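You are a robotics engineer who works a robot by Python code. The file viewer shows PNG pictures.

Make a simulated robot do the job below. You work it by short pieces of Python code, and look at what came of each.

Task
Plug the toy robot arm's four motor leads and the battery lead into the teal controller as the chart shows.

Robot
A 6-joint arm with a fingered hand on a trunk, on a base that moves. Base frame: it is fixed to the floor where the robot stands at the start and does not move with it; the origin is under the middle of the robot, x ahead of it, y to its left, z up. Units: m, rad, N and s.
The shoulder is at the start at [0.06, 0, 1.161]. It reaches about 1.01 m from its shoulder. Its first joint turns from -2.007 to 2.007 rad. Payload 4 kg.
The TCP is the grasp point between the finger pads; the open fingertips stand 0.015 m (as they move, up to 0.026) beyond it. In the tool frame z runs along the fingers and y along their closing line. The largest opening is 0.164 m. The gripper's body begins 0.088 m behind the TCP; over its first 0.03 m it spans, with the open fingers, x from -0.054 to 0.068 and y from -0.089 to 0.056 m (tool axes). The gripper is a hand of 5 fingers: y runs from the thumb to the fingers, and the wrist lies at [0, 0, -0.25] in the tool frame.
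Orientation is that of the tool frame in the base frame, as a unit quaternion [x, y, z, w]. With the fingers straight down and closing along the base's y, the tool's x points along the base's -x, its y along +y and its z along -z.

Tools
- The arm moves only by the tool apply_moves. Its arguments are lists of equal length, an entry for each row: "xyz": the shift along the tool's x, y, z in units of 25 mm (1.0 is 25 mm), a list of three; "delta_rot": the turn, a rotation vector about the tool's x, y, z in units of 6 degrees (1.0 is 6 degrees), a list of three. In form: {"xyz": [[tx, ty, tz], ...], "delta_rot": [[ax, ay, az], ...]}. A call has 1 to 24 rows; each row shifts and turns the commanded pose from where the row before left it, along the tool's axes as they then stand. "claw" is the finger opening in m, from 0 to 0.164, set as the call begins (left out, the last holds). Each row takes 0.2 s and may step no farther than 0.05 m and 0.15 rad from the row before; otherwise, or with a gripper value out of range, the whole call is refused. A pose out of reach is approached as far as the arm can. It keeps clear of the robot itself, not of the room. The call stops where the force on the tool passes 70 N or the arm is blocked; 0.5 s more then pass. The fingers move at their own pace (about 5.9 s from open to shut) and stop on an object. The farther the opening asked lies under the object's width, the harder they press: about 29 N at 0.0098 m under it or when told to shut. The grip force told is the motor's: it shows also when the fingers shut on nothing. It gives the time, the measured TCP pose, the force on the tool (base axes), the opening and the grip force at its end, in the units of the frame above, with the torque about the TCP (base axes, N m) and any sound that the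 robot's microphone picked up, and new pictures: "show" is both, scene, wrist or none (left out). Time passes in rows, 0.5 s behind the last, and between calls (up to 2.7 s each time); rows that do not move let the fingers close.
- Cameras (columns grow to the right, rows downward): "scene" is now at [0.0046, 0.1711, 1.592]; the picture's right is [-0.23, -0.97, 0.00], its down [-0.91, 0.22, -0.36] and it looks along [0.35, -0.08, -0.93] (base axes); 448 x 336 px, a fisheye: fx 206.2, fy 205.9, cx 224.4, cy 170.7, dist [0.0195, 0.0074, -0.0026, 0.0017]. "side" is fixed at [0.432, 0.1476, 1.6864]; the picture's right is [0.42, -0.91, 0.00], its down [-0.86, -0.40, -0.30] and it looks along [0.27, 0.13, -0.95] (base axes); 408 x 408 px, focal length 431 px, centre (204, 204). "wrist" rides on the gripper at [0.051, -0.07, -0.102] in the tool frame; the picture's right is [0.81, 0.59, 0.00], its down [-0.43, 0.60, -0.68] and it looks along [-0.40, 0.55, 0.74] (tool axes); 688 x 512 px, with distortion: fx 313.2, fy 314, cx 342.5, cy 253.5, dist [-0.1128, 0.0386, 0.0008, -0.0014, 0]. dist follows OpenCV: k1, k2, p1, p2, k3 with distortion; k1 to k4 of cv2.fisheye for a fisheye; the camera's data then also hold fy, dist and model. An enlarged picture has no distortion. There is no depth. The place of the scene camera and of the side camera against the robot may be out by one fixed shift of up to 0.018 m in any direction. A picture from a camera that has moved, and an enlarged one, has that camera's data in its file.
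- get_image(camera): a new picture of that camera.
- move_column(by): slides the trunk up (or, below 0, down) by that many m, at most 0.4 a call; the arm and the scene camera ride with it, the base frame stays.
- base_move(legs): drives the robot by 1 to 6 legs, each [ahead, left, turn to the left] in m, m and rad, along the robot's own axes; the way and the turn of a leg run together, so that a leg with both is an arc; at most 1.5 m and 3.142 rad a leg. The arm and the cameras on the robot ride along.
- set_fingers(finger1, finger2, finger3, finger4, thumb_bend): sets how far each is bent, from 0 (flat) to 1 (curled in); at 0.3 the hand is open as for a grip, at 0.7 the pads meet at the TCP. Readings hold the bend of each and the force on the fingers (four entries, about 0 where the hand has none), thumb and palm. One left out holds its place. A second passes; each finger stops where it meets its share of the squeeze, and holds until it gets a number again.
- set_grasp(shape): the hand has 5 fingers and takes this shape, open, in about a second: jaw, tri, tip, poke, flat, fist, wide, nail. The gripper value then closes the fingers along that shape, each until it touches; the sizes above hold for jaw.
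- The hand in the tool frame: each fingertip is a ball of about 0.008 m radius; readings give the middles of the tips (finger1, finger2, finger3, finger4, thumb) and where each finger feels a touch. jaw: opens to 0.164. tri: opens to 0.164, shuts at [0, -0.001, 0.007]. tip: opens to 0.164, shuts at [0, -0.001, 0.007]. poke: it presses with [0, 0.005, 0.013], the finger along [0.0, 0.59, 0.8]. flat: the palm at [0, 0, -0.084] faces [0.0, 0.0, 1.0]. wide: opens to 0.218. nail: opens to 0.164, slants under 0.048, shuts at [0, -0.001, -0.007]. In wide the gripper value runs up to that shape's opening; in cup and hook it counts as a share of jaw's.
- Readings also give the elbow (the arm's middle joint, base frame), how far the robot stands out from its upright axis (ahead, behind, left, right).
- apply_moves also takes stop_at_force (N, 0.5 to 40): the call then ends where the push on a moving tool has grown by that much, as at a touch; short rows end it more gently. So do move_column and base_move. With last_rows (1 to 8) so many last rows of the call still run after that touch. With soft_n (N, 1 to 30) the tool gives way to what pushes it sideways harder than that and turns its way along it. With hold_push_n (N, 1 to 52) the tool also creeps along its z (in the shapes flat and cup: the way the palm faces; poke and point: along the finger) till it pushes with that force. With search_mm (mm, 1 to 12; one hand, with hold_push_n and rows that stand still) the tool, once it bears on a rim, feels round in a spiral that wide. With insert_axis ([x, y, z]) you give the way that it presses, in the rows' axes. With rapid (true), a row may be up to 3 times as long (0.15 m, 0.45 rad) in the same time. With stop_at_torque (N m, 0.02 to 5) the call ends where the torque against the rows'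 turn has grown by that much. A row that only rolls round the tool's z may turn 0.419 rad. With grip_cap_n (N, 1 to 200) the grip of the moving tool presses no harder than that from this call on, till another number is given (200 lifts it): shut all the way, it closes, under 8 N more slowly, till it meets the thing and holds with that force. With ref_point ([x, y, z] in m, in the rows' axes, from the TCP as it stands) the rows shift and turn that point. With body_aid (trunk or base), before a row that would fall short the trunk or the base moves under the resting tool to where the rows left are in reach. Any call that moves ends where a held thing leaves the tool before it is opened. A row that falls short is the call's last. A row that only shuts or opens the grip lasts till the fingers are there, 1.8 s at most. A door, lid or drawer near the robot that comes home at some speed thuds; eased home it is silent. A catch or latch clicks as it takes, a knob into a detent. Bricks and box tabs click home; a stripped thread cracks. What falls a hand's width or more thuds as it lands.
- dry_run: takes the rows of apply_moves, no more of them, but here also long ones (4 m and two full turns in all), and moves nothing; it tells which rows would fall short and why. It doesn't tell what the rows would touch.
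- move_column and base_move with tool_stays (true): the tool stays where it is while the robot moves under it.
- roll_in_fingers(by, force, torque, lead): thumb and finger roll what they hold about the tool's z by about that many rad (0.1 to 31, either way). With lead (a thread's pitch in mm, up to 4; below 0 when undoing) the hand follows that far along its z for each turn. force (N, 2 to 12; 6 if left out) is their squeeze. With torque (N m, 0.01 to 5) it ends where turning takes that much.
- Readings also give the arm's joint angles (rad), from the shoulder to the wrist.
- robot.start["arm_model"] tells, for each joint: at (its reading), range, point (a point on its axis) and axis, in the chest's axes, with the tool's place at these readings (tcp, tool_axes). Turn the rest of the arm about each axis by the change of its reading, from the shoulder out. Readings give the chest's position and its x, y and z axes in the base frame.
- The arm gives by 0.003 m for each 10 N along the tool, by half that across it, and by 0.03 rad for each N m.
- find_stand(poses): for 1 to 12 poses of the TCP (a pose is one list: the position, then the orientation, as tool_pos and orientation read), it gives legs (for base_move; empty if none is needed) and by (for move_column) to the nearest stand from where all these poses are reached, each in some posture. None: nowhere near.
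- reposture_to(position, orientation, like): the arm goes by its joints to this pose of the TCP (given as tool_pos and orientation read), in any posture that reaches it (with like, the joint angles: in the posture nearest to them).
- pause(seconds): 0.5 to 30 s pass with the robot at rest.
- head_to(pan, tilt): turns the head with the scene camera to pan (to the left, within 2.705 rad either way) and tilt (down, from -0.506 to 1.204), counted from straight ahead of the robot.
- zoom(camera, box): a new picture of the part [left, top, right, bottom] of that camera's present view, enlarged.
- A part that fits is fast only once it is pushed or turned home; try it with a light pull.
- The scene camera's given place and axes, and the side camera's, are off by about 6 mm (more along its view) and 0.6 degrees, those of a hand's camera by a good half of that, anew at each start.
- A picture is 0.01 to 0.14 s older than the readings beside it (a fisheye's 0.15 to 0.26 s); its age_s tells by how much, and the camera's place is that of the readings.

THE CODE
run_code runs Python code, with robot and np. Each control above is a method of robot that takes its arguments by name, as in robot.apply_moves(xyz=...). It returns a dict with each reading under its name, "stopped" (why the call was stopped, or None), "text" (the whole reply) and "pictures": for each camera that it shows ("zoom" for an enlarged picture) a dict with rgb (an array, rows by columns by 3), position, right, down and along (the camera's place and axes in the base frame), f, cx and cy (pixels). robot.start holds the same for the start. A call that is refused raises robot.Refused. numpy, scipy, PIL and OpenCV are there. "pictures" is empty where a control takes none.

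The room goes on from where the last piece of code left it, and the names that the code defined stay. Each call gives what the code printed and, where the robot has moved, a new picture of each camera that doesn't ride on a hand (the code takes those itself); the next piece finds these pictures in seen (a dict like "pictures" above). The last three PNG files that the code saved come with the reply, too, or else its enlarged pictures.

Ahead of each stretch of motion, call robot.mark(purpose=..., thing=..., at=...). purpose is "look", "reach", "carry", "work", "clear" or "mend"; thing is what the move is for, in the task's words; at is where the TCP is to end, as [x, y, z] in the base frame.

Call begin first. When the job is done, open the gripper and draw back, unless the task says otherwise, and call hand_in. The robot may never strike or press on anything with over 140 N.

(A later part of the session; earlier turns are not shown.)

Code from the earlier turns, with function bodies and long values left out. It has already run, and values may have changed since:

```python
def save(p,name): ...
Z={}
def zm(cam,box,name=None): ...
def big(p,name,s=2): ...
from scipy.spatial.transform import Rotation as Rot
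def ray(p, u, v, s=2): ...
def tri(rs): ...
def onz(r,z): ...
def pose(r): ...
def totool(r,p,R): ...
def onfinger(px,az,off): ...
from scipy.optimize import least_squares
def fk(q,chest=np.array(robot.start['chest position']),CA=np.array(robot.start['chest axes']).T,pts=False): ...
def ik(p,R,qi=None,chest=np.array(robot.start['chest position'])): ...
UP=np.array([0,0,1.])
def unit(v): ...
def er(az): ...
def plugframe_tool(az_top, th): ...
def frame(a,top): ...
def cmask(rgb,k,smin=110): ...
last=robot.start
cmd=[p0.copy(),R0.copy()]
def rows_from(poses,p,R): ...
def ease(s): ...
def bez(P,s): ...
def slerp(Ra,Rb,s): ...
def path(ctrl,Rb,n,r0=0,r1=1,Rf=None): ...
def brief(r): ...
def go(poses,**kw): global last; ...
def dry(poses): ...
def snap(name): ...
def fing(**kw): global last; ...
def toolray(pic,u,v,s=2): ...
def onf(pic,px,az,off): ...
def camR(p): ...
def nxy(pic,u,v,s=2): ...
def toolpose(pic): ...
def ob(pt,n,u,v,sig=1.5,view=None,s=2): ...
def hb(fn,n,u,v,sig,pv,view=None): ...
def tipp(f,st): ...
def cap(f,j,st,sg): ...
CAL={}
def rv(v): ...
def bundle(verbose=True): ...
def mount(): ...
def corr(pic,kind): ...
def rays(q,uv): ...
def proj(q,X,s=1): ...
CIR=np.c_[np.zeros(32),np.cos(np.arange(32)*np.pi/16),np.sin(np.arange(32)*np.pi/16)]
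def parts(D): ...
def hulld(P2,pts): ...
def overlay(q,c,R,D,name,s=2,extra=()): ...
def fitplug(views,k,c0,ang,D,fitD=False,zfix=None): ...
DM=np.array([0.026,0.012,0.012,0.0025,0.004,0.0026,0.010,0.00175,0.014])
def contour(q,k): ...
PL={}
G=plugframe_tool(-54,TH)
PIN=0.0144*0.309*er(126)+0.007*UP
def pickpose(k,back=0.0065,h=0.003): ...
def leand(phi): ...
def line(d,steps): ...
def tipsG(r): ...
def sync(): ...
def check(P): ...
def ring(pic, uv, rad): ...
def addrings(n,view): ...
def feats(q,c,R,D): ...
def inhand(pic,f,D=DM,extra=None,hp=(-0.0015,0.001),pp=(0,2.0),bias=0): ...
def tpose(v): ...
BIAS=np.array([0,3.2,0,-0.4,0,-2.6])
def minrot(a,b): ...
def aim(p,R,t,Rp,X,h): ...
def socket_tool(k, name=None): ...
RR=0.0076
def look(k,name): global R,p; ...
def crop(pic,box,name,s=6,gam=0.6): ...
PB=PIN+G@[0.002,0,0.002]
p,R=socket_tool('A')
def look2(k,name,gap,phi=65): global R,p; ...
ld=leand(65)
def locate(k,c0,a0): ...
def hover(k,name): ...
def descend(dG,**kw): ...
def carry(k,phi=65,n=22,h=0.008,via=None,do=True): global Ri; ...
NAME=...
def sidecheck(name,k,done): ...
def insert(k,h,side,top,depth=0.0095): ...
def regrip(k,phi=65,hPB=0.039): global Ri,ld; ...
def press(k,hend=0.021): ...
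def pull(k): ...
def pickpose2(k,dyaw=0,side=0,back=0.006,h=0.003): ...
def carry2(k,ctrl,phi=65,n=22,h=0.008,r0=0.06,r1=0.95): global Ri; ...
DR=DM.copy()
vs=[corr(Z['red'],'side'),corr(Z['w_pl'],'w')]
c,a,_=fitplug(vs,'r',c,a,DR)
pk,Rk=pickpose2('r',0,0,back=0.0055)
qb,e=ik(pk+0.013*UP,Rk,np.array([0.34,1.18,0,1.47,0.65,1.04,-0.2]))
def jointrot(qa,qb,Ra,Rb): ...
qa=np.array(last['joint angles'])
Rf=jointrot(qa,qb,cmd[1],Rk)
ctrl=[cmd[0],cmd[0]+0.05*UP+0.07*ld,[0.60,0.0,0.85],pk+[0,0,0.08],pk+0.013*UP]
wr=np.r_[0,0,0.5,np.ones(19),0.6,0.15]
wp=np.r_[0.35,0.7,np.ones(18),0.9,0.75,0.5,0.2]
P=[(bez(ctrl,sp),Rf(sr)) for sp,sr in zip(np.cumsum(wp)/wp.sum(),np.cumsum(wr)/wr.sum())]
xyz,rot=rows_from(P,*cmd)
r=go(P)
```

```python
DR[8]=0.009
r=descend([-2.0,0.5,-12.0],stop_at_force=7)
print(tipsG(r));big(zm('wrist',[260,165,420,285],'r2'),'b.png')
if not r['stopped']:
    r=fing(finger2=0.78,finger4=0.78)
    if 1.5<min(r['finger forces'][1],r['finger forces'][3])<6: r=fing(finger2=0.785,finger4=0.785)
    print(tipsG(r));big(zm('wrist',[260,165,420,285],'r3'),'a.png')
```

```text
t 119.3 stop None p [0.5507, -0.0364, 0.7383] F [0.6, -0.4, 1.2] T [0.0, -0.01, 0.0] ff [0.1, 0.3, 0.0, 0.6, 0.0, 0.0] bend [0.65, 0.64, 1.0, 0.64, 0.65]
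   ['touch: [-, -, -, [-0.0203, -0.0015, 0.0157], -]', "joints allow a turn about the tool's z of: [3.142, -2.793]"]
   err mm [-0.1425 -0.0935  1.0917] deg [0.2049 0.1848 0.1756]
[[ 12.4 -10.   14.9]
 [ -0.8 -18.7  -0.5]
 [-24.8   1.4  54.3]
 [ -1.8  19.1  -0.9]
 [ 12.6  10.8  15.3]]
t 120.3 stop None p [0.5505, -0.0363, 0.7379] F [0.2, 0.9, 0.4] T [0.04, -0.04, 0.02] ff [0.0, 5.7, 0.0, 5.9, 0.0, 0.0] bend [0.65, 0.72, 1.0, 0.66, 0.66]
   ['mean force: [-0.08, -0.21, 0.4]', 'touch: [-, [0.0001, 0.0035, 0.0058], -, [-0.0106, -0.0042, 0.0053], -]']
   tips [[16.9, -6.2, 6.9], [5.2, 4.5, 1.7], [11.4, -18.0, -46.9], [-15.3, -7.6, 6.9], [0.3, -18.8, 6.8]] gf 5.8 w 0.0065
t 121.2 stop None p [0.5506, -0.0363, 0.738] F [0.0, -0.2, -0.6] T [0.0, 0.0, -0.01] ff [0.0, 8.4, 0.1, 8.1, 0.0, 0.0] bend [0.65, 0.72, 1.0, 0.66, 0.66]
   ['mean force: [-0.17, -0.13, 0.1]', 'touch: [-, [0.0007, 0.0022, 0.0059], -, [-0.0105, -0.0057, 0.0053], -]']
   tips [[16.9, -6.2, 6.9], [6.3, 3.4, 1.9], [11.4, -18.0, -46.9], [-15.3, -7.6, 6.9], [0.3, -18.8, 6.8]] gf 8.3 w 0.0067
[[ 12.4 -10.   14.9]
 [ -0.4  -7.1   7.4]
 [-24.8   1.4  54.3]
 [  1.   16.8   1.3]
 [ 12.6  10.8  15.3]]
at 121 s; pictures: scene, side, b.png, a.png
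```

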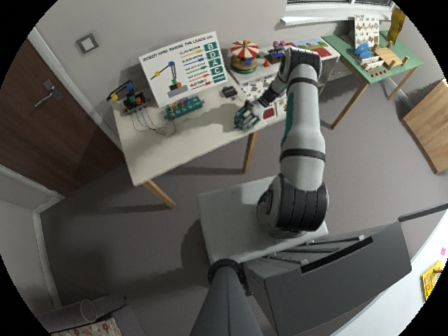

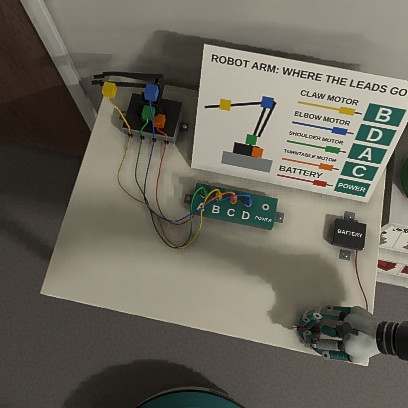

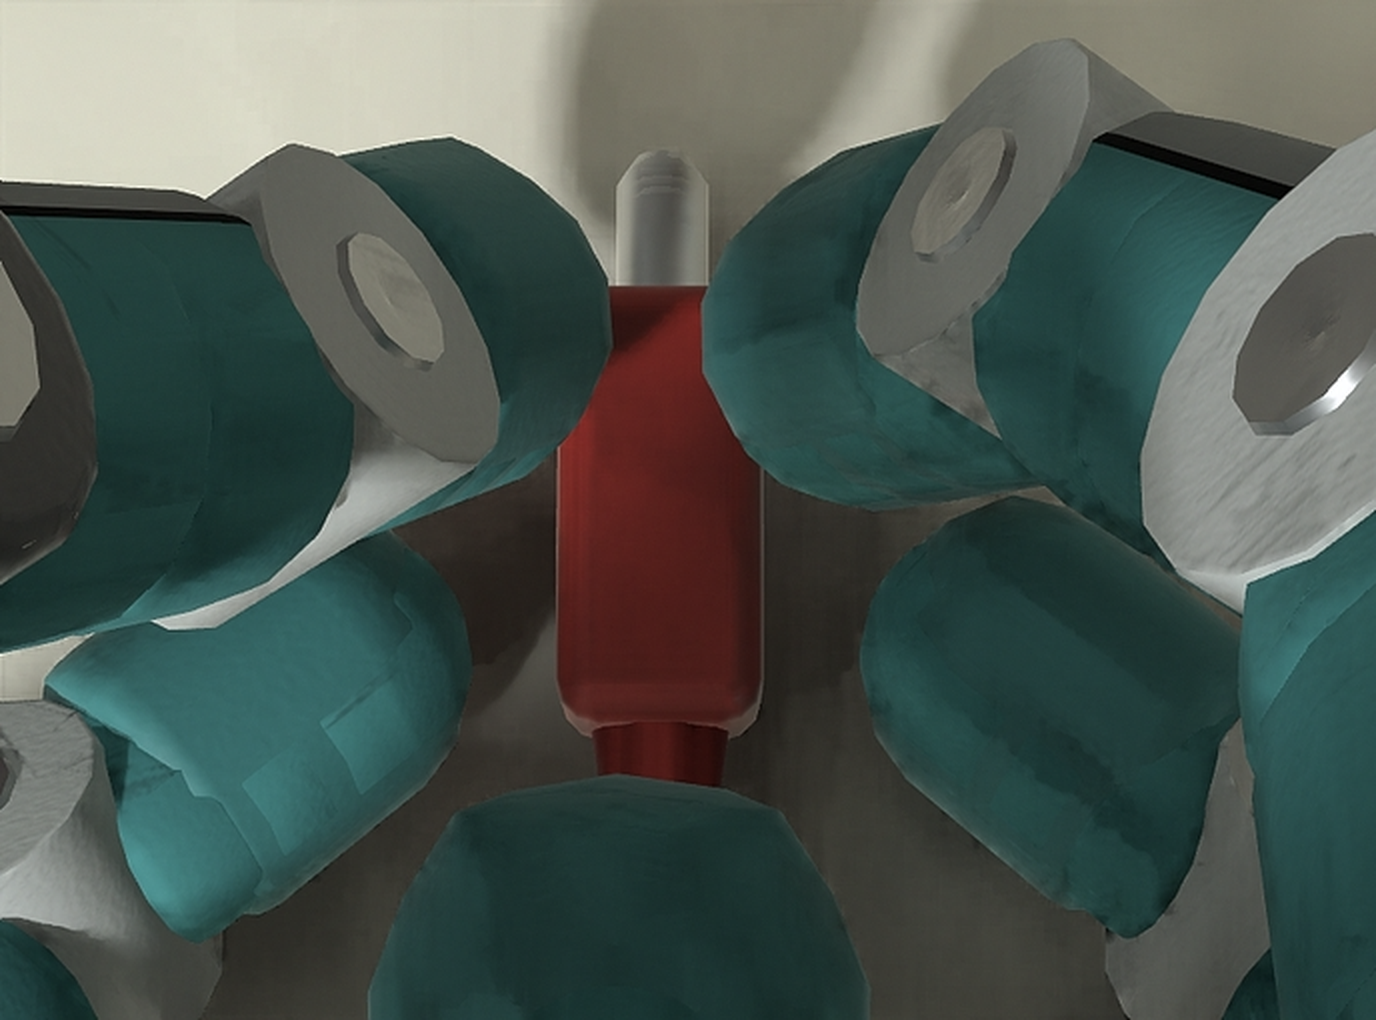

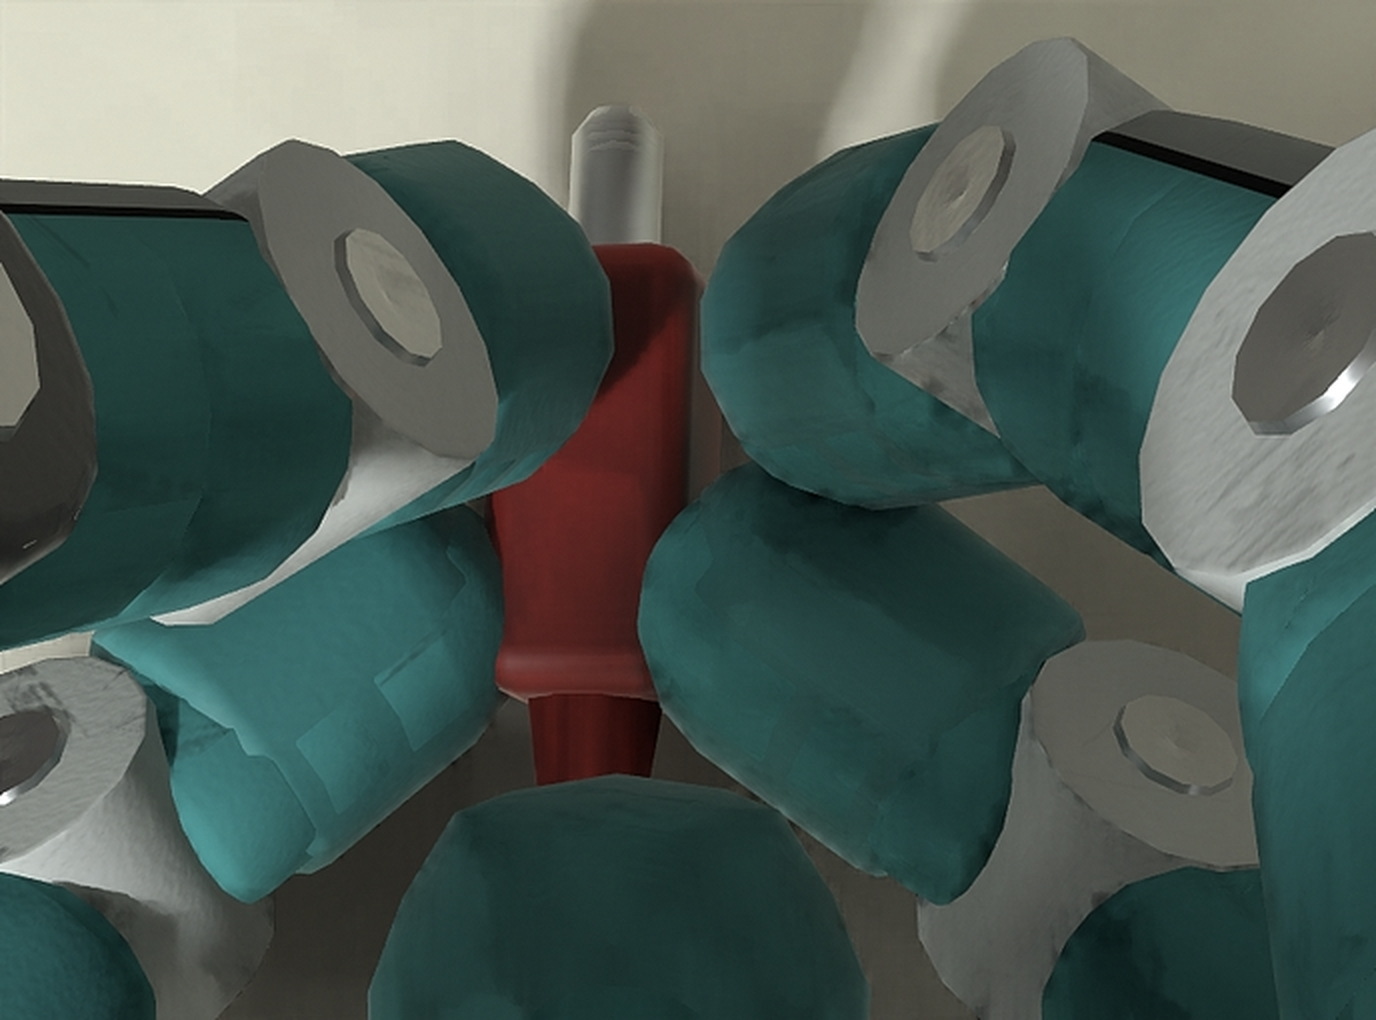

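```python
inhand(Z['r2'],[663,151,662,286,661,723],D=DR,bias=BIAS,hp=(-0.004,0.005),pp=(0,0.1))
robot.mark(purpose='mend',thing=NAME['r'],at=cmd[0].tolist())
r=fing(finger2=0.64,finger4=0.64)
print(tipsG(r));big(zm('wrist',[260,165,420,285],'r4'),'a.png')
```

```text
centre [ 7.5  0.2 -4. ] pitch,yaw [-0.   0.1] tipG [29.5  0.2 -4. ] res [-0.2  1.   0.3 -1.2 -0.1  0.3 -0.  -0.1]
t 122.1 stop None p [0.5506, -0.0363, 0.738] F [-1.3, -0.1, -0.1] T [-0.03, 0.02, -0.02] ff [0.0, 0.0, 0.1, 0.1, 0.0, 0.1] bend [0.65, 0.64, 1.0, 0.64, 0.65]
   ['mean force: [-0.06, 0.19, -0.28]']
   tips [[16.9, -6.2, 6.9], [12.6, 16.2, 5.8], [11.4, -18.0, -46.9], [-20.2, -7.7, 6.1], [0.3, -18.8, 6.8]] gf 0.6 w 0.0068
[[ 12.4 -10.   14.9]
 [ -1.7 -19.7  -0.2]
 [-24.8   1.4  54.3]
 [ -1.5  20.9  -0.3]
 [ 12.6  10.8  15.3]]
at 122 s; pictures: scene, side, a.png
```

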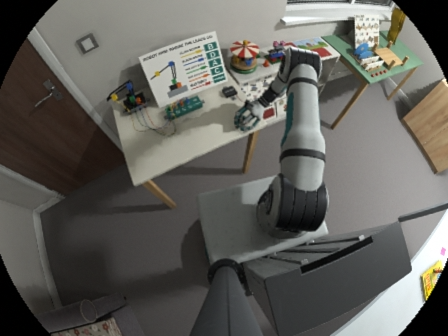

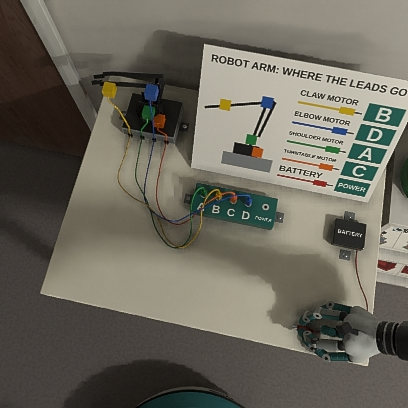

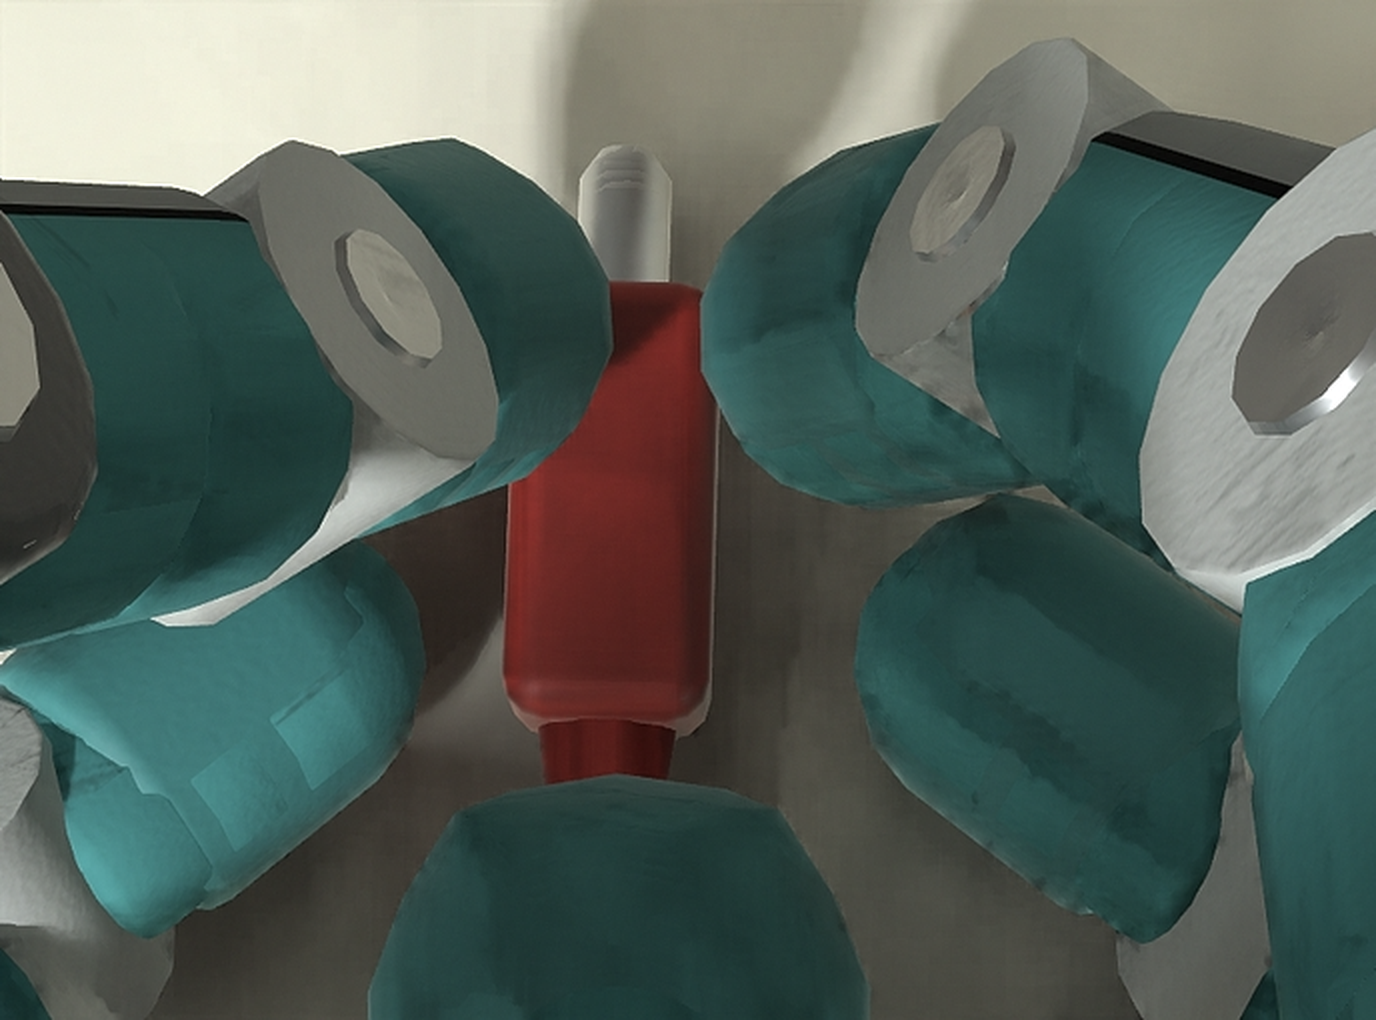

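```python
d=cmd[1]@G@np.array([1.0,2.6,0])/1000;d[2]=0
r=go([(cmd[0]+0.6*d+0.0004*UP,cmd[1]),(cmd[0]+d,cmd[1]),(cmd[0]+d-0.0012*UP,cmd[1]),(cmd[0]+d-0.0025*UP,cmd[1])],stop_at_force=7)
print(tipsG(r));big(zm('wrist',[260,165,420,285],'r5'),'b.png')
if not r['stopped'] and min(r['finger forces'][1],r['finger forces'][3])>0.7:
    r=fing(finger2=0.78,finger4=0.78)
    if 1.5<min(r['finger forces'][1],r['finger forces'][3])<7: r=fing(finger2=0.79,finger4=0.79)
    print(tipsG(r));big(zm('wrist',[260,165,420,285],'r6'),'a.png')
```

```text
t 123.4 stop None p [0.5494, -0.0363, 0.7376] F [0.7, -0.6, 5.7] T [0.04, 0.02, -0.01] ff [0.0, 3.0, 0.0, 3.1, 0.1, 0.0] bend [0.65, 0.64, 1.0, 0.64, 0.65]
   ['touch: [-, [0.0088, 0.0158, 0.0172], -, [-0.0185, -0.0019, 0.0163], -]', "joints allow a turn about the tool's z of: [3.142, -2.793]"]
   err mm [ 1.3301 -0.2631  2.8917] deg [0.1114 0.1397 0.1671]
[[ 12.4 -10.   14.9]
 [  0.2 -18.5  -0.5]
 [-24.8   1.4  54.3]
 [  0.1  18.4  -0.7]
 [ 12.6  10.8  15.3]]
t 124.4 stop None p [0.5493, -0.0353, 0.7354] F [-0.2, 0.2, 0.1] T [0.01, 0.01, -0.03] ff [0.2, 9.5, 0.0, 9.6, 0.1, 0.0] bend [0.65, 0.7, 1.0, 0.7, 0.66]
   ['mean force: [-0.29, 0.28, 1.78]', 'touch: [-, [0.0044, 0.0049, 0.0033], -, [-0.0045, -0.0036, 0.0025], -]']
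   tips [[16.9, -6.2, 6.9], [9.4, 8.4, 3.1], [11.4, -18.0, -46.9], [-9.7, -6.0, 3.5], [0.3, -18.8, 6.8]] gf 10.2 w 0.0071
[[ 12.4 -10.   14.9]
 [ -0.9 -12.5   4.9]
 [-24.8   1.4  54.3]
 [ -0.4  11.4   5. ]
 [ 12.6  10.8  15.3]]
at 124 s; pictures: scene, side, b.png, a.png
```

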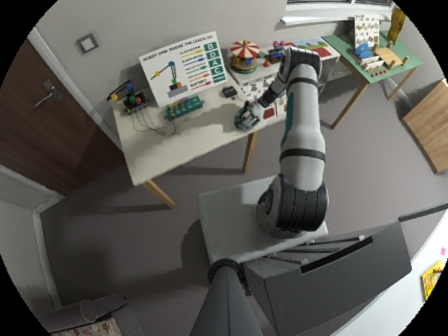

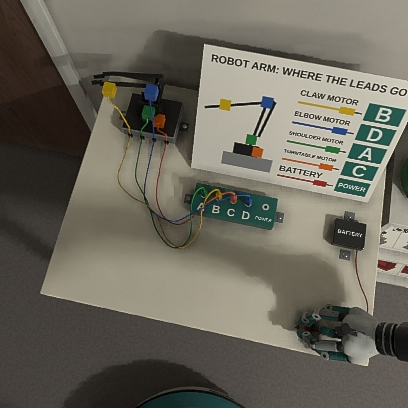

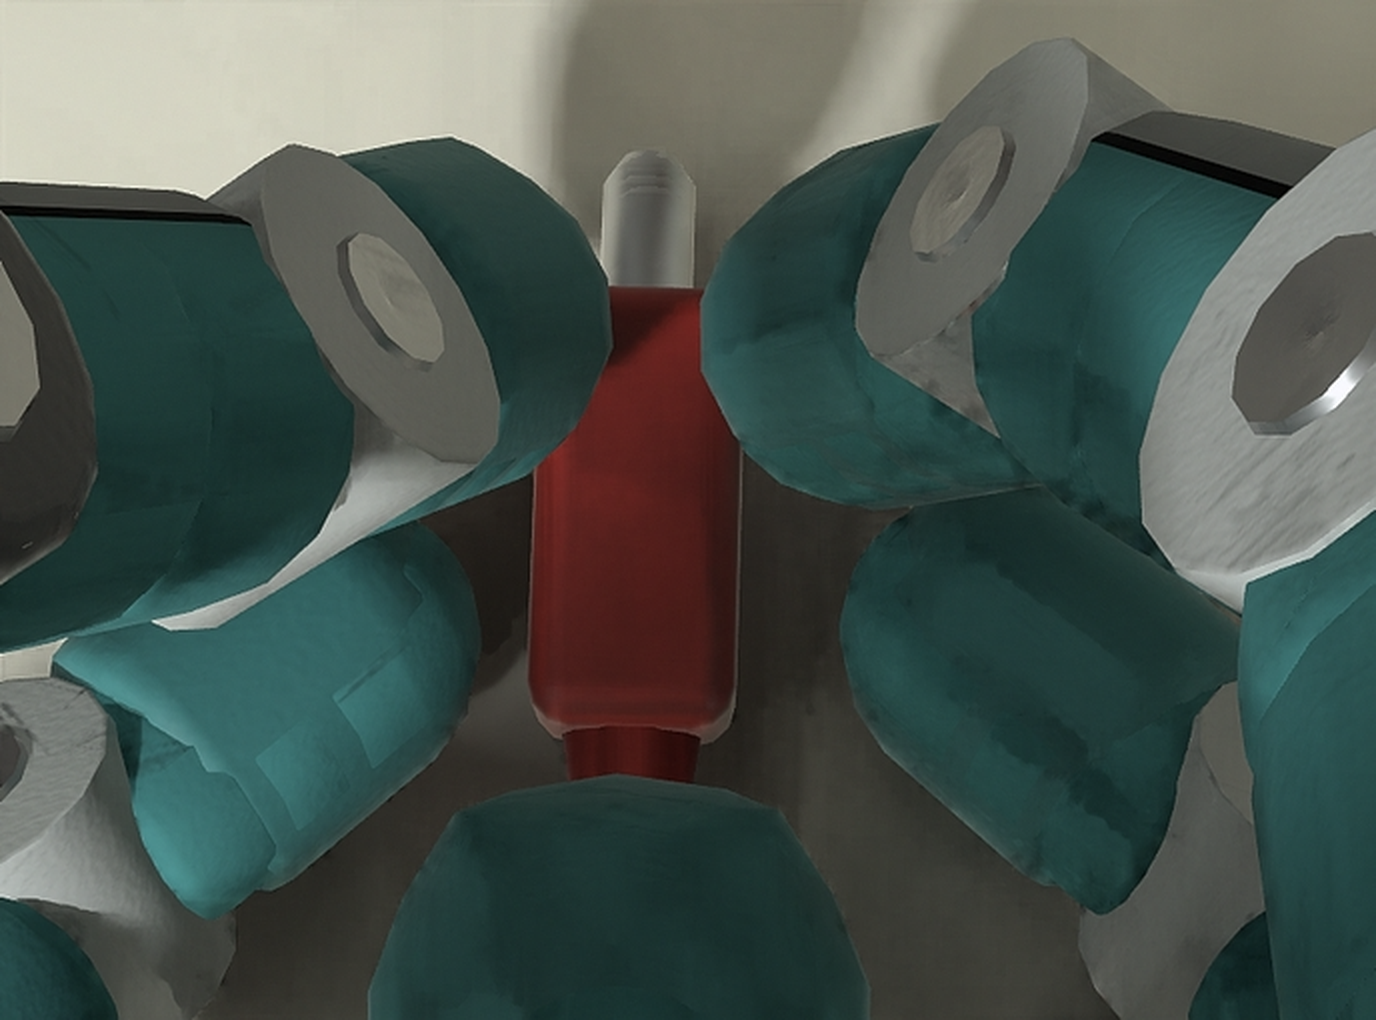

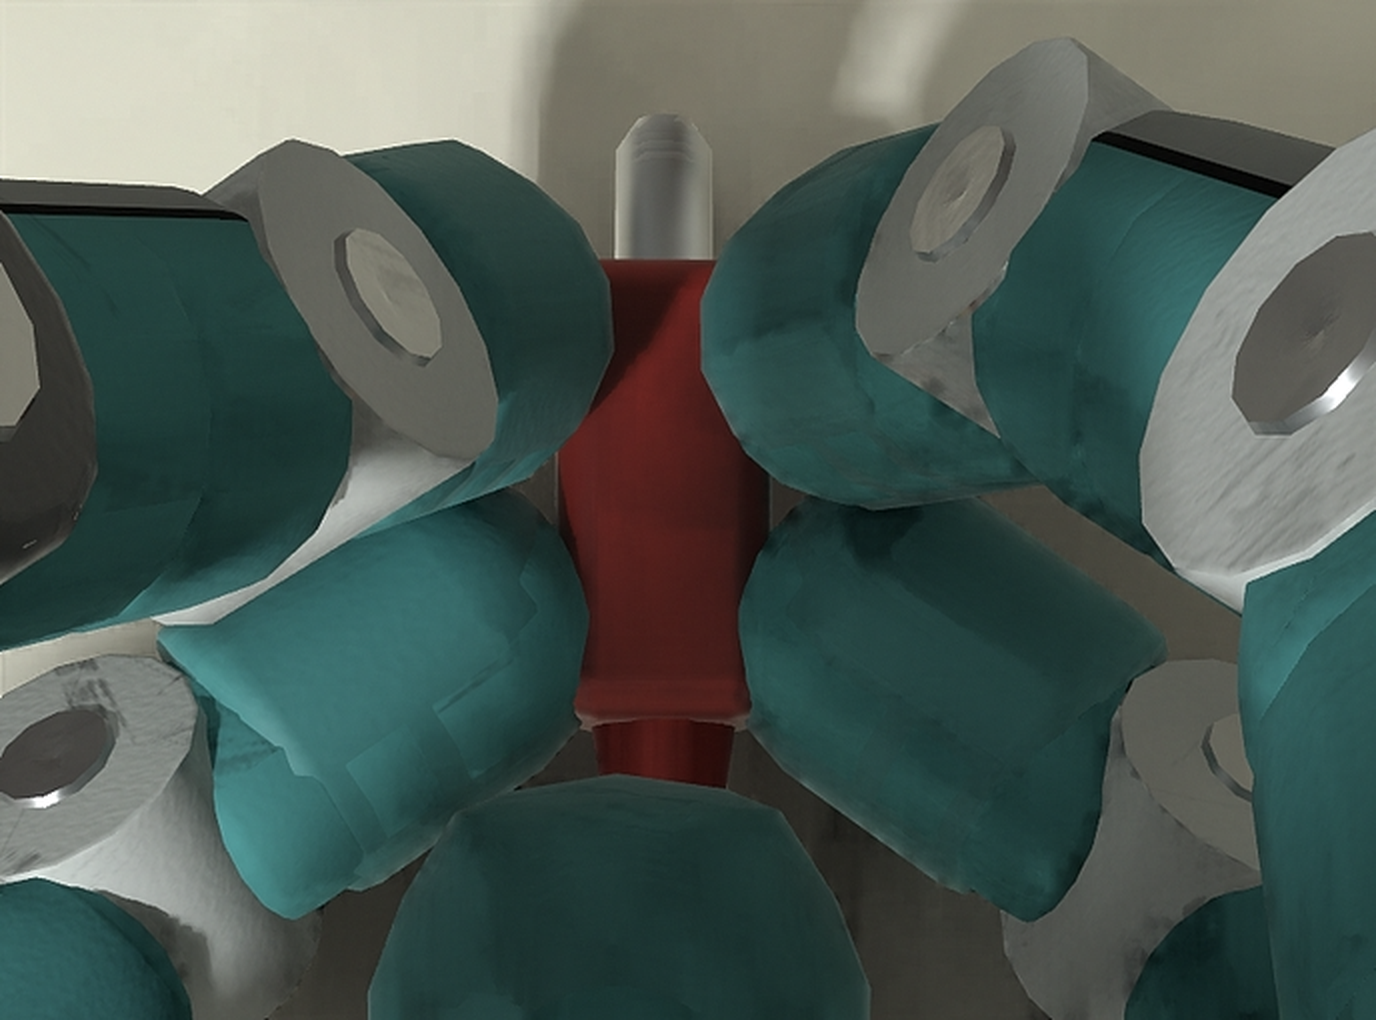

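```python
BIASR=BIAS+np.array([0,-1.2,0,1.4,0,-0.4])
t,Rp=inhand(Z['r6'],[663,114,665,260,664,719],D=DR,bias=BIASR,hp=(0.0015,0.002),pp=(0,2))
qb_=corr(Z['bat'],'side')
px=[(571,240),(568,300),(577,370),(600,430),(621,485),(624,540),(605,585),(580,607),(530,624),(460,630),(400,625),(365,620)]
zs=[0.735,0.728]+[0.722]*9+[0.725]
C=np.array([onz(ray(qb_,*u),z) for u,z in zip(px,zs)]);Lc=np.linalg.norm(np.diff(C,axis=0),axis=1).sum()
print(C[0],C[-1],'length',Lc,'needed',np.linalg.norm(CAL['XP']+0.036*UP-C[0]))
sync();qa=np.array(last['joint angles'])
for phi in (20,30,40):
    Ri=frame(-UP,leand(phi))@G.T;tg,R2=aim(None,Ri,t,Rp,CAL['XP'],0.007);q2,e=ik(tg,R2,qa);print(phi,q2,e)
```

```text
centre [ 7.  -0.   2.4] pitch,yaw [-2.5  0.2] tipG [29.   0.   3.3] res [ 0.7  0.5 -0.9 -0.5  0.2  0.1  0.4 -1.3]
[ 0.752  -0.0721  0.735 ] [ 0.5547 -0.0479  0.725 ] length 0.2733231732205533 needed 0.22749832540559936
20 [-0.0977  1.0328  0.      1.6102  2.0744  0.3669 -3.0959] 2.459361057110181e-15
30 [-0.0525  1.0611  0.      1.5426  1.7187  0.4577 -2.9165] 3.73674985924526e-09
40 [-0.0162  1.1008  0.      1.4504  1.4453  0.5699 -2.8076] 2.2292457437078108e-13
at 124 s; pictures: none, as the robot has not moved
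```

```python
t,Rp=inhand(Z['r6'],[663,114,665,260,664,719],D=DR,bias=BIASR,hp=(0.0015,0.002),pp=(0,1.0))
PHI=33
Ri=frame(-UP,leand(PHI))@G.T;tg,R2=aim(None,Ri,t,Rp,CAL['XP']+[-0.004,-0.018,0],0.009);q2,e=ik(tg,R2,qa)
Rf=jointrot(qa,q2,cmd[1],R2)
ctrl=[cmd[0],cmd[0]+0.08*UP,[0.66,0.04,0.82],tg+[-0.015,-0.04,0.015],tg]
wr=np.r_[0,0.2,0.6,np.ones(18),0.7,0.35,0.1];wp=np.r_[0.35,0.7,np.ones(17),0.9,0.8,0.6,0.4,0.15]
P=[(bez(ctrl,sp),Rf(sr)) for sp,sr in zip(np.cumsum(wp)/wp.sum(),np.cumsum(wr)/wr.sum())]
check(P[1::2])
for a_,b_ in P[1::2]:
    cam=a_+b_@mount()[0]
    print('tip',(a_+b_@t).round(3),'boot-bat',round(np.linalg.norm(a_+b_@(t-0.045*Rp[:,0])-C[0]),3),'cam',cam.round(3),'PIP2',(a_+b_@(0.05*er(54)-0.039*UP)).round(3))
dry(P)
```

```text
centre [ 6.8 -0.1  3.1] pitch,yaw [-1.4  0.2] tipG [28.8  0.   3.6] res [ 0.7  1.  -0.9 -1.1  0.2  0.2  0.8 -1.4]
[ 0.55  -0.034  0.75 ] [ 0.38  1.24  1.38  0.7   1.24 -0.22] 0.0 chart 0.223 low 0.725
[ 0.561 -0.026  0.773] [ 0.37  1.15  1.46  0.75  1.19 -0.44] 0.0 chart 0.23 low 0.751
[ 0.58  -0.014  0.789] [ 0.35  1.09  1.52  0.83  1.12 -0.71] 0.0 chart 0.23 low 0.775
[0.603 0.002 0.8  ] [ 0.32  1.05  1.55  0.91  1.05 -0.98] 0.0 chart 0.212 low 0.781
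[0.629 0.021 0.806] [ 0.27  1.03  1.56  1.    0.98 -1.23] 0.0 chart 0.192 low 0.787
[0.656 0.04  0.808] [ 0.23  1.02  1.56  1.08  0.9  -1.48] 0.0 chart 0.171 low 0.792
[0.682 0.06  0.807] [ 0.18  1.03  1.55  1.17  0.82 -1.74] 0.0 chart 0.152 low 0.796
[0.705 0.079 0.805] [ 0.13  1.04  1.54  1.26  0.74 -1.99] 0.0 chart 0.136 low 0.789
[0.724 0.097 0.8  ] [ 0.08  1.05  1.52  1.35  0.66 -2.25] 0.0 chart 0.117 low 0.784
[0.737 0.113 0.795] [ 0.03  1.05  1.52  1.45  0.58 -2.53] 0.0 chart 0.102 low 0.781
[0.744 0.124 0.791] [-0.    1.06  1.53  1.54  0.51 -2.78] 0.0 chart 0.094 low 0.781
[0.746 0.128 0.79 ] [-0.02  1.06  1.53  1.57  0.49 -2.84] 0.0 chart 0.092 low 0.78
tip [ 0.542 -0.004  0.746] boot-bat 0.199 cam [ 0.557 -0.057  0.891] PIP2 [ 0.607 -0.059  0.764]
tip [0.551 0.003 0.767] boot-bat 0.19 cam [ 0.541 -0.053  0.912] PIP2 [ 0.616 -0.047  0.798]
tip [0.568 0.014 0.781] boot-bat 0.178 cam [ 0.53  -0.045  0.92 ] PIP2 [ 0.629 -0.028  0.827]
tip [0.59  0.029 0.788] boot-bat 0.166 cam [ 0.528 -0.034  0.916] PIP2 [ 0.643 -0.006  0.848]
tip [0.617 0.045 0.79 ] boot-bat 0.157 cam [ 0.535 -0.022  0.904] PIP2 [0.658 0.018 0.862]
tip [0.645 0.062 0.788] boot-bat 0.156 cam [ 0.548 -0.01   0.887] PIP2 [0.672 0.044 0.869]
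tip [0.672 0.078 0.784] boot-bat 0.161 cam [0.566 0.001 0.868] PIP2 [0.684 0.069 0.87 ]
tip [0.698 0.094 0.778] boot-bat 0.172 cam [0.587 0.01  0.848] PIP2 [0.694 0.093 0.865]
tip [0.72  0.108 0.771] boot-bat 0.186 cam [0.608 0.018 0.831] PIP2 [0.701 0.115 0.856]
tip [0.737 0.121 0.765] boot-bat 0.2 cam [0.628 0.023 0.818] PIP2 [0.703 0.134 0.844]
tip [0.747 0.128 0.76 ] boot-bat 0.211 cam [0.642 0.026 0.812] PIP2 [0.702 0.146 0.833]
tip [0.749 0.132 0.759] boot-bat 0.215 cam [0.646 0.028 0.811] PIP2 [0.702 0.151 0.829]
max step 16.638423778029075 mm 0.13729717573260794 rad
every row is in reach
fingertips at the last pose, as now bent (base frame): [[0.734, 0.129, 0.774], [0.74, 0.136, 0.788], [0.713, 0.092, 0.81], [0.756, 0.12, 0.787], [0.749, 0.113, 0.774]]
at 124 s; pictures: scene, side
```

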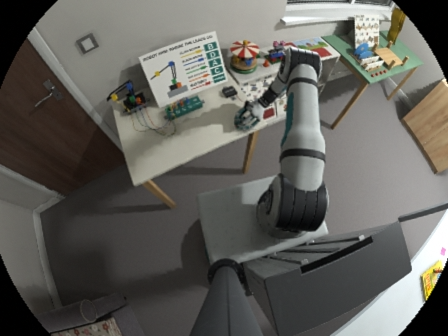

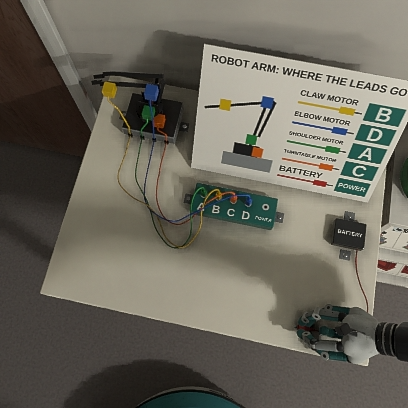

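```python
robot.mark(purpose='carry',thing=NAME['r']+' to socket POWER',at=(tg+[0.004,0.018,-0.004]).tolist())
r=go(P)
look('P','r7')
big(zm('scene',[180,70,250,130]),'c.png')
big(zm('side',[230,160,380,300]),'b.png')
```

```text
t 130.4 stop None p [0.7448, 0.1266, 0.7898] F [-0.2, -0.1, -1.1] T [0.0, -0.04, -0.03] ff [0.3, 9.4, 0.0, 9.6, 0.1, 0.1] bend [0.65, 0.7, 1.0, 0.7, 0.66]
   ['touch: [-, [0.0034, 0.004, 0.0029], -, [-0.0044, -0.0029, 0.003], -]', "joints allow a turn about the tool's z of: [5.76, -0.175]"]
   err mm [-1.0267 -1.4705  0.0654] deg [-0.2351 -0.2809 -0.0821]
[[ 12.4 -10.   14.9]
 [ -0.9 -12.5   4.9]
 [-24.8   1.4  54.3]
 [ -0.4  11.4   5. ]
 [ 12.6  10.8  15.3]]
rings [] shift [0. 0. 0.] res []
hole-tip [  7.8794 -10.7789 -17.0855] axis [ 0.0023 -0.005  -1.    ] [-0.3382 -1.7267 -1.477 ]
at 130 s; pictures: scene, side, a.png, c.png, b.png
```

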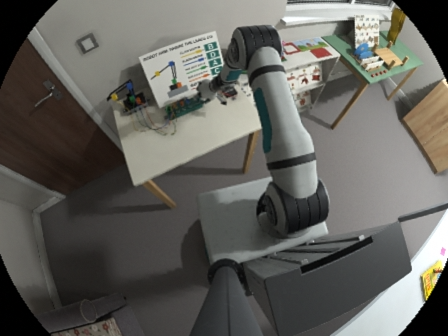

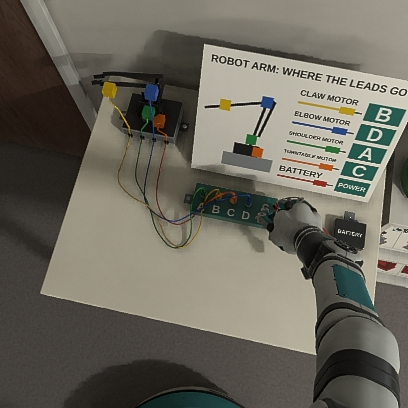

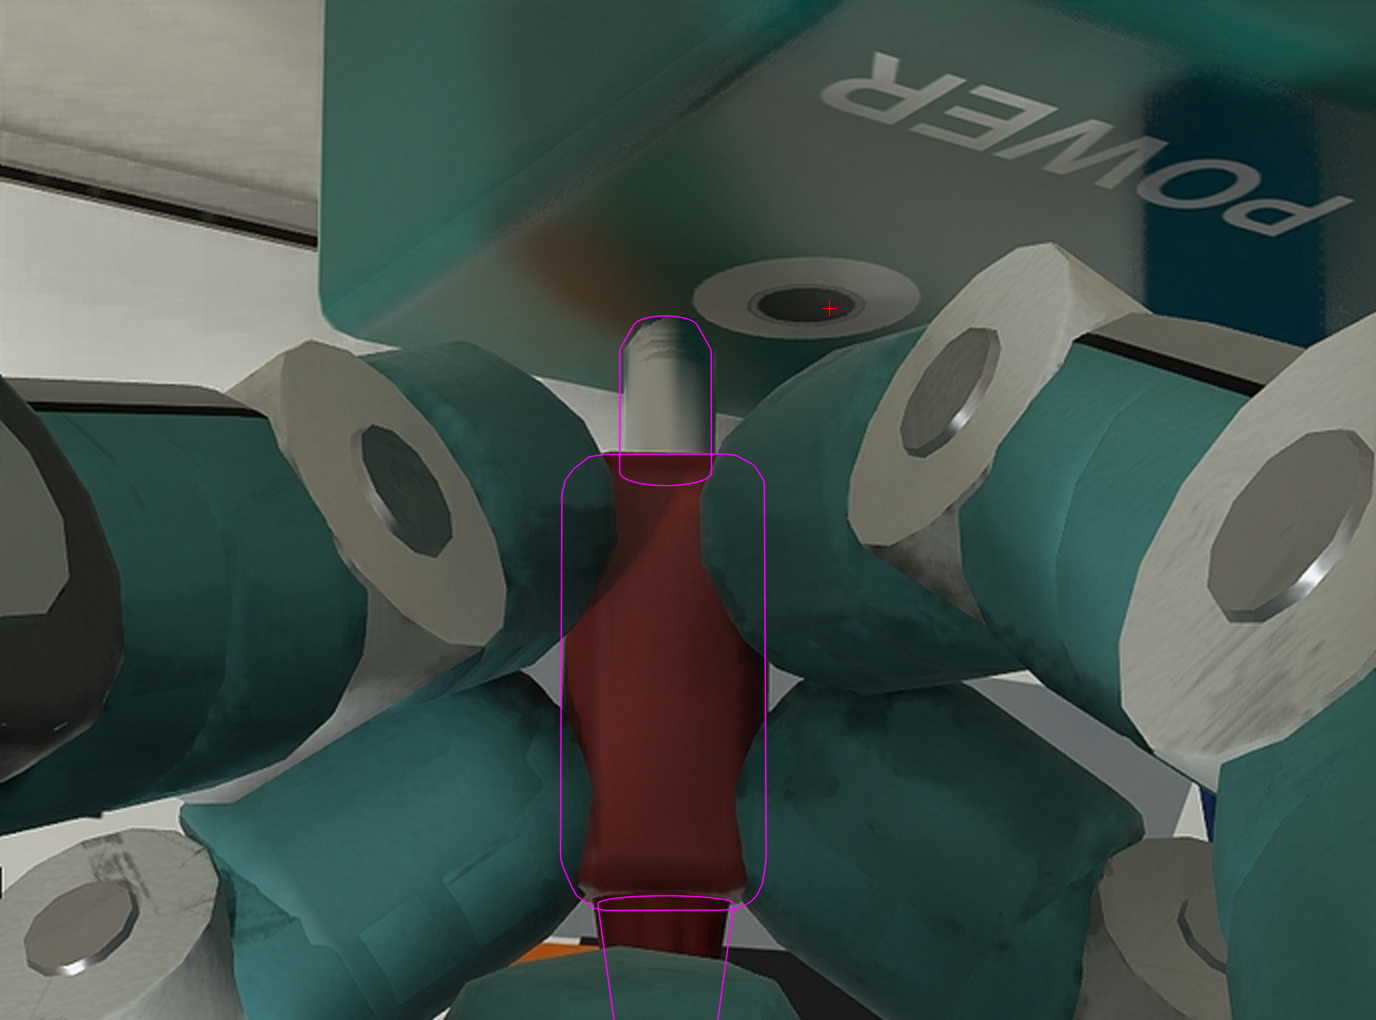

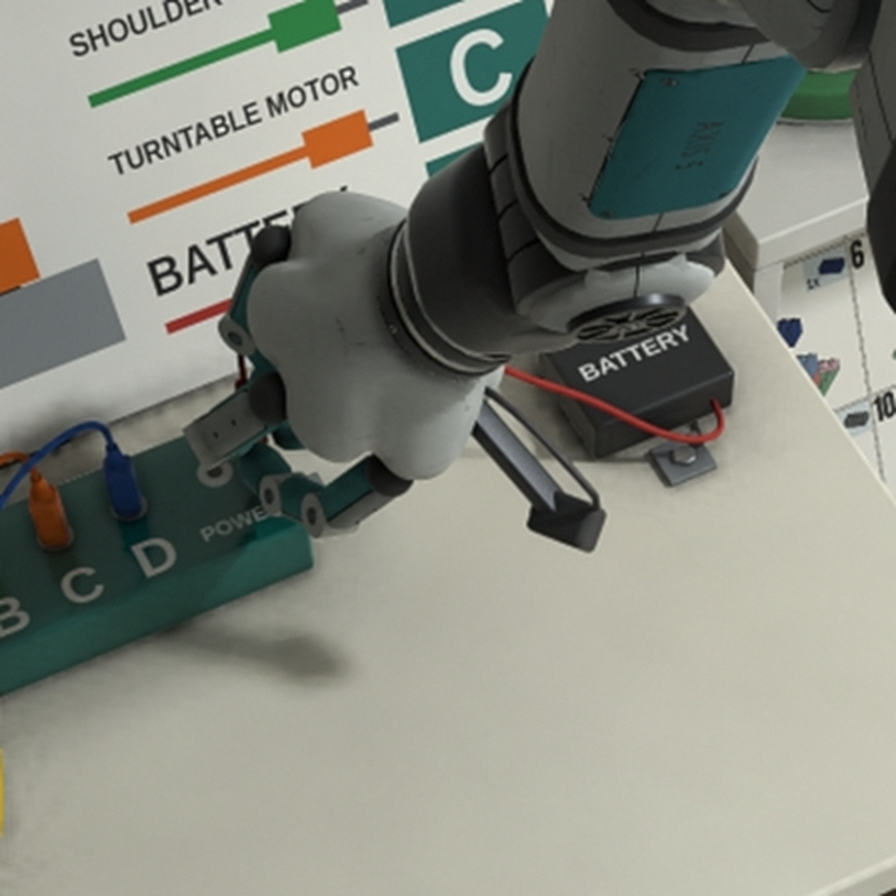

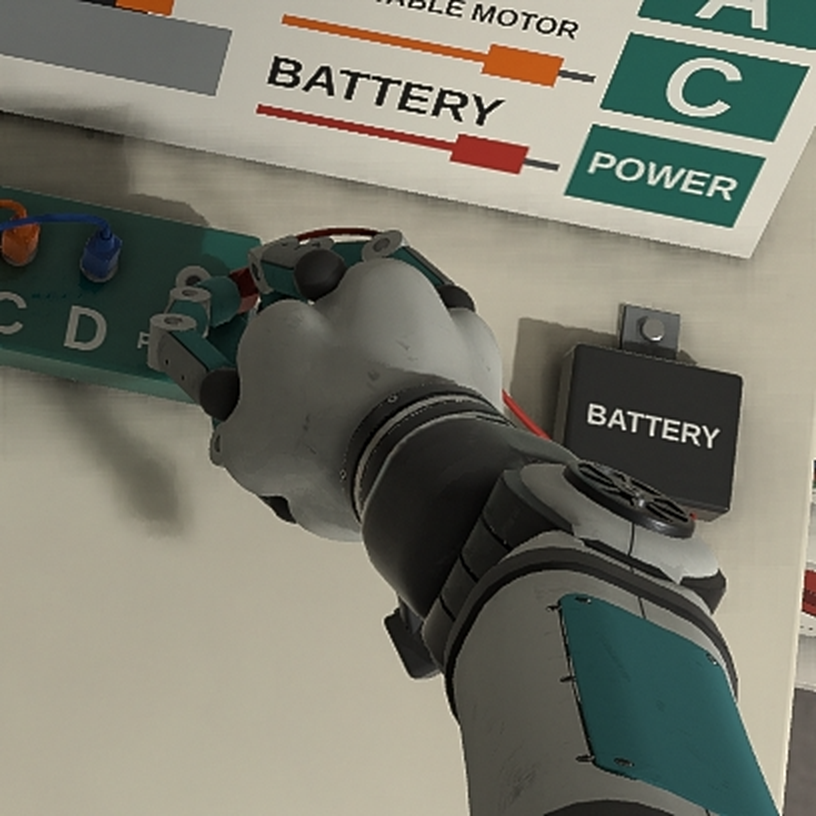

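```python
def ringfix(name,k,x0,x1,y0,y1):
    global p,R
    pic=Z[name];q=corr(pic,'w')
    def f(d):
        Cc=proj(q,CAL['X'+k]+d+RR*CIR[:,[1,2,0]],2)
        e=np.r_[Cc[:,0].min()-x0,Cc[:,0].max()-x1,Cc[:,1].min()-y0,(Cc[:,1].max()-y1) if y1 else 0]
        return np.r_[e/1.0,d/0.001]
    s=least_squares(f,np.zeros(3),x_scale=0.001);p,R=toolpose(pic);p=p-s.x
    print('shift',(s.x*1000).round(2),s.fun[:4].round(1),'hole-tip',(CAL['X'+k]-p-R@t)@(R@G)*1000,'PB',(p+R@PB-CAL['X'+k])@(R@G)*1000)
ringfix('b4','D',543,796,66,178);ringfix('o4','C',566,812,62,177)
ringfix('r7','P',693,920,257,339)
cmd[0],cmd[1]=p,R
p2,R2=aim(p,R,t,Rp,CAL['XP'],0.0035)
r=go(path([p+(p2-p)*[0.8,0.8,0],p2],R2,6),stop_at_force=3.5)
look('P','r8')
big(zm('scene',[180,70,250,130]),'c.png')
zm('side',[230,172,298,240],'r8_side');sidecheck('r8_side','r','D')
```

```text
shift [ 0.93 -0.93  0.58] [ 0.4 -0.3  0.4 -0.4] hole-tip [12.0022 -0.2478  1.7413] PB [-38.8035   0.2127  -3.3781]
shift [-0.6  -0.91  1.18] [ 0.8 -0.8  0.4 -0.5] hole-tip [14.2954 -1.3789 -2.7745] PB [-41.0966   1.3438   1.1377]
shift [ 0.56 -1.68 -0.25] [ 0.4 -0.3  0.5 -0.6] hole-tip [  8.1145  -9.2058 -16.2595] PB [-34.9157   9.1707  14.6228]
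t 132.0 stop None p [0.7494, 0.1446, 0.7852] F [0.0, -0.8, -0.3] T [0.04, 0.01, -0.04] ff [0.5, 9.3, 0.1, 9.6, 0.1, 0.1] bend [0.65, 0.7, 1.0, 0.7, 0.66]
   ['touch: [[0.0113, -0.005, 0.0112], [0.0035, 0.0045, 0.0026], -, [-0.0046, -0.0032, 0.0037], -]', "joints allow a turn about the tool's z of: [5.76, -0.175]"]
   err mm [-0.4186 -1.4781  0.9654] deg [-0.3166 -0.242  -0.0879]
[[ 12.4 -10.   14.9]
 [ -0.9 -12.5   4.9]
 [-24.8   1.4  54.3]
 [ -0.4  11.4   5. ]
 [ 12.6  10.8  15.3]]
rings [] shift [0. 0. 0.] res []
hole-tip [ 4.4686 -2.1402 -0.945 ] axis [ 0.0022 -0.0046 -1.    ] [ 0.7372 -2.0924  0.9566]
at 132 s; pictures: scene, side, a.png, c.png, b.png
```

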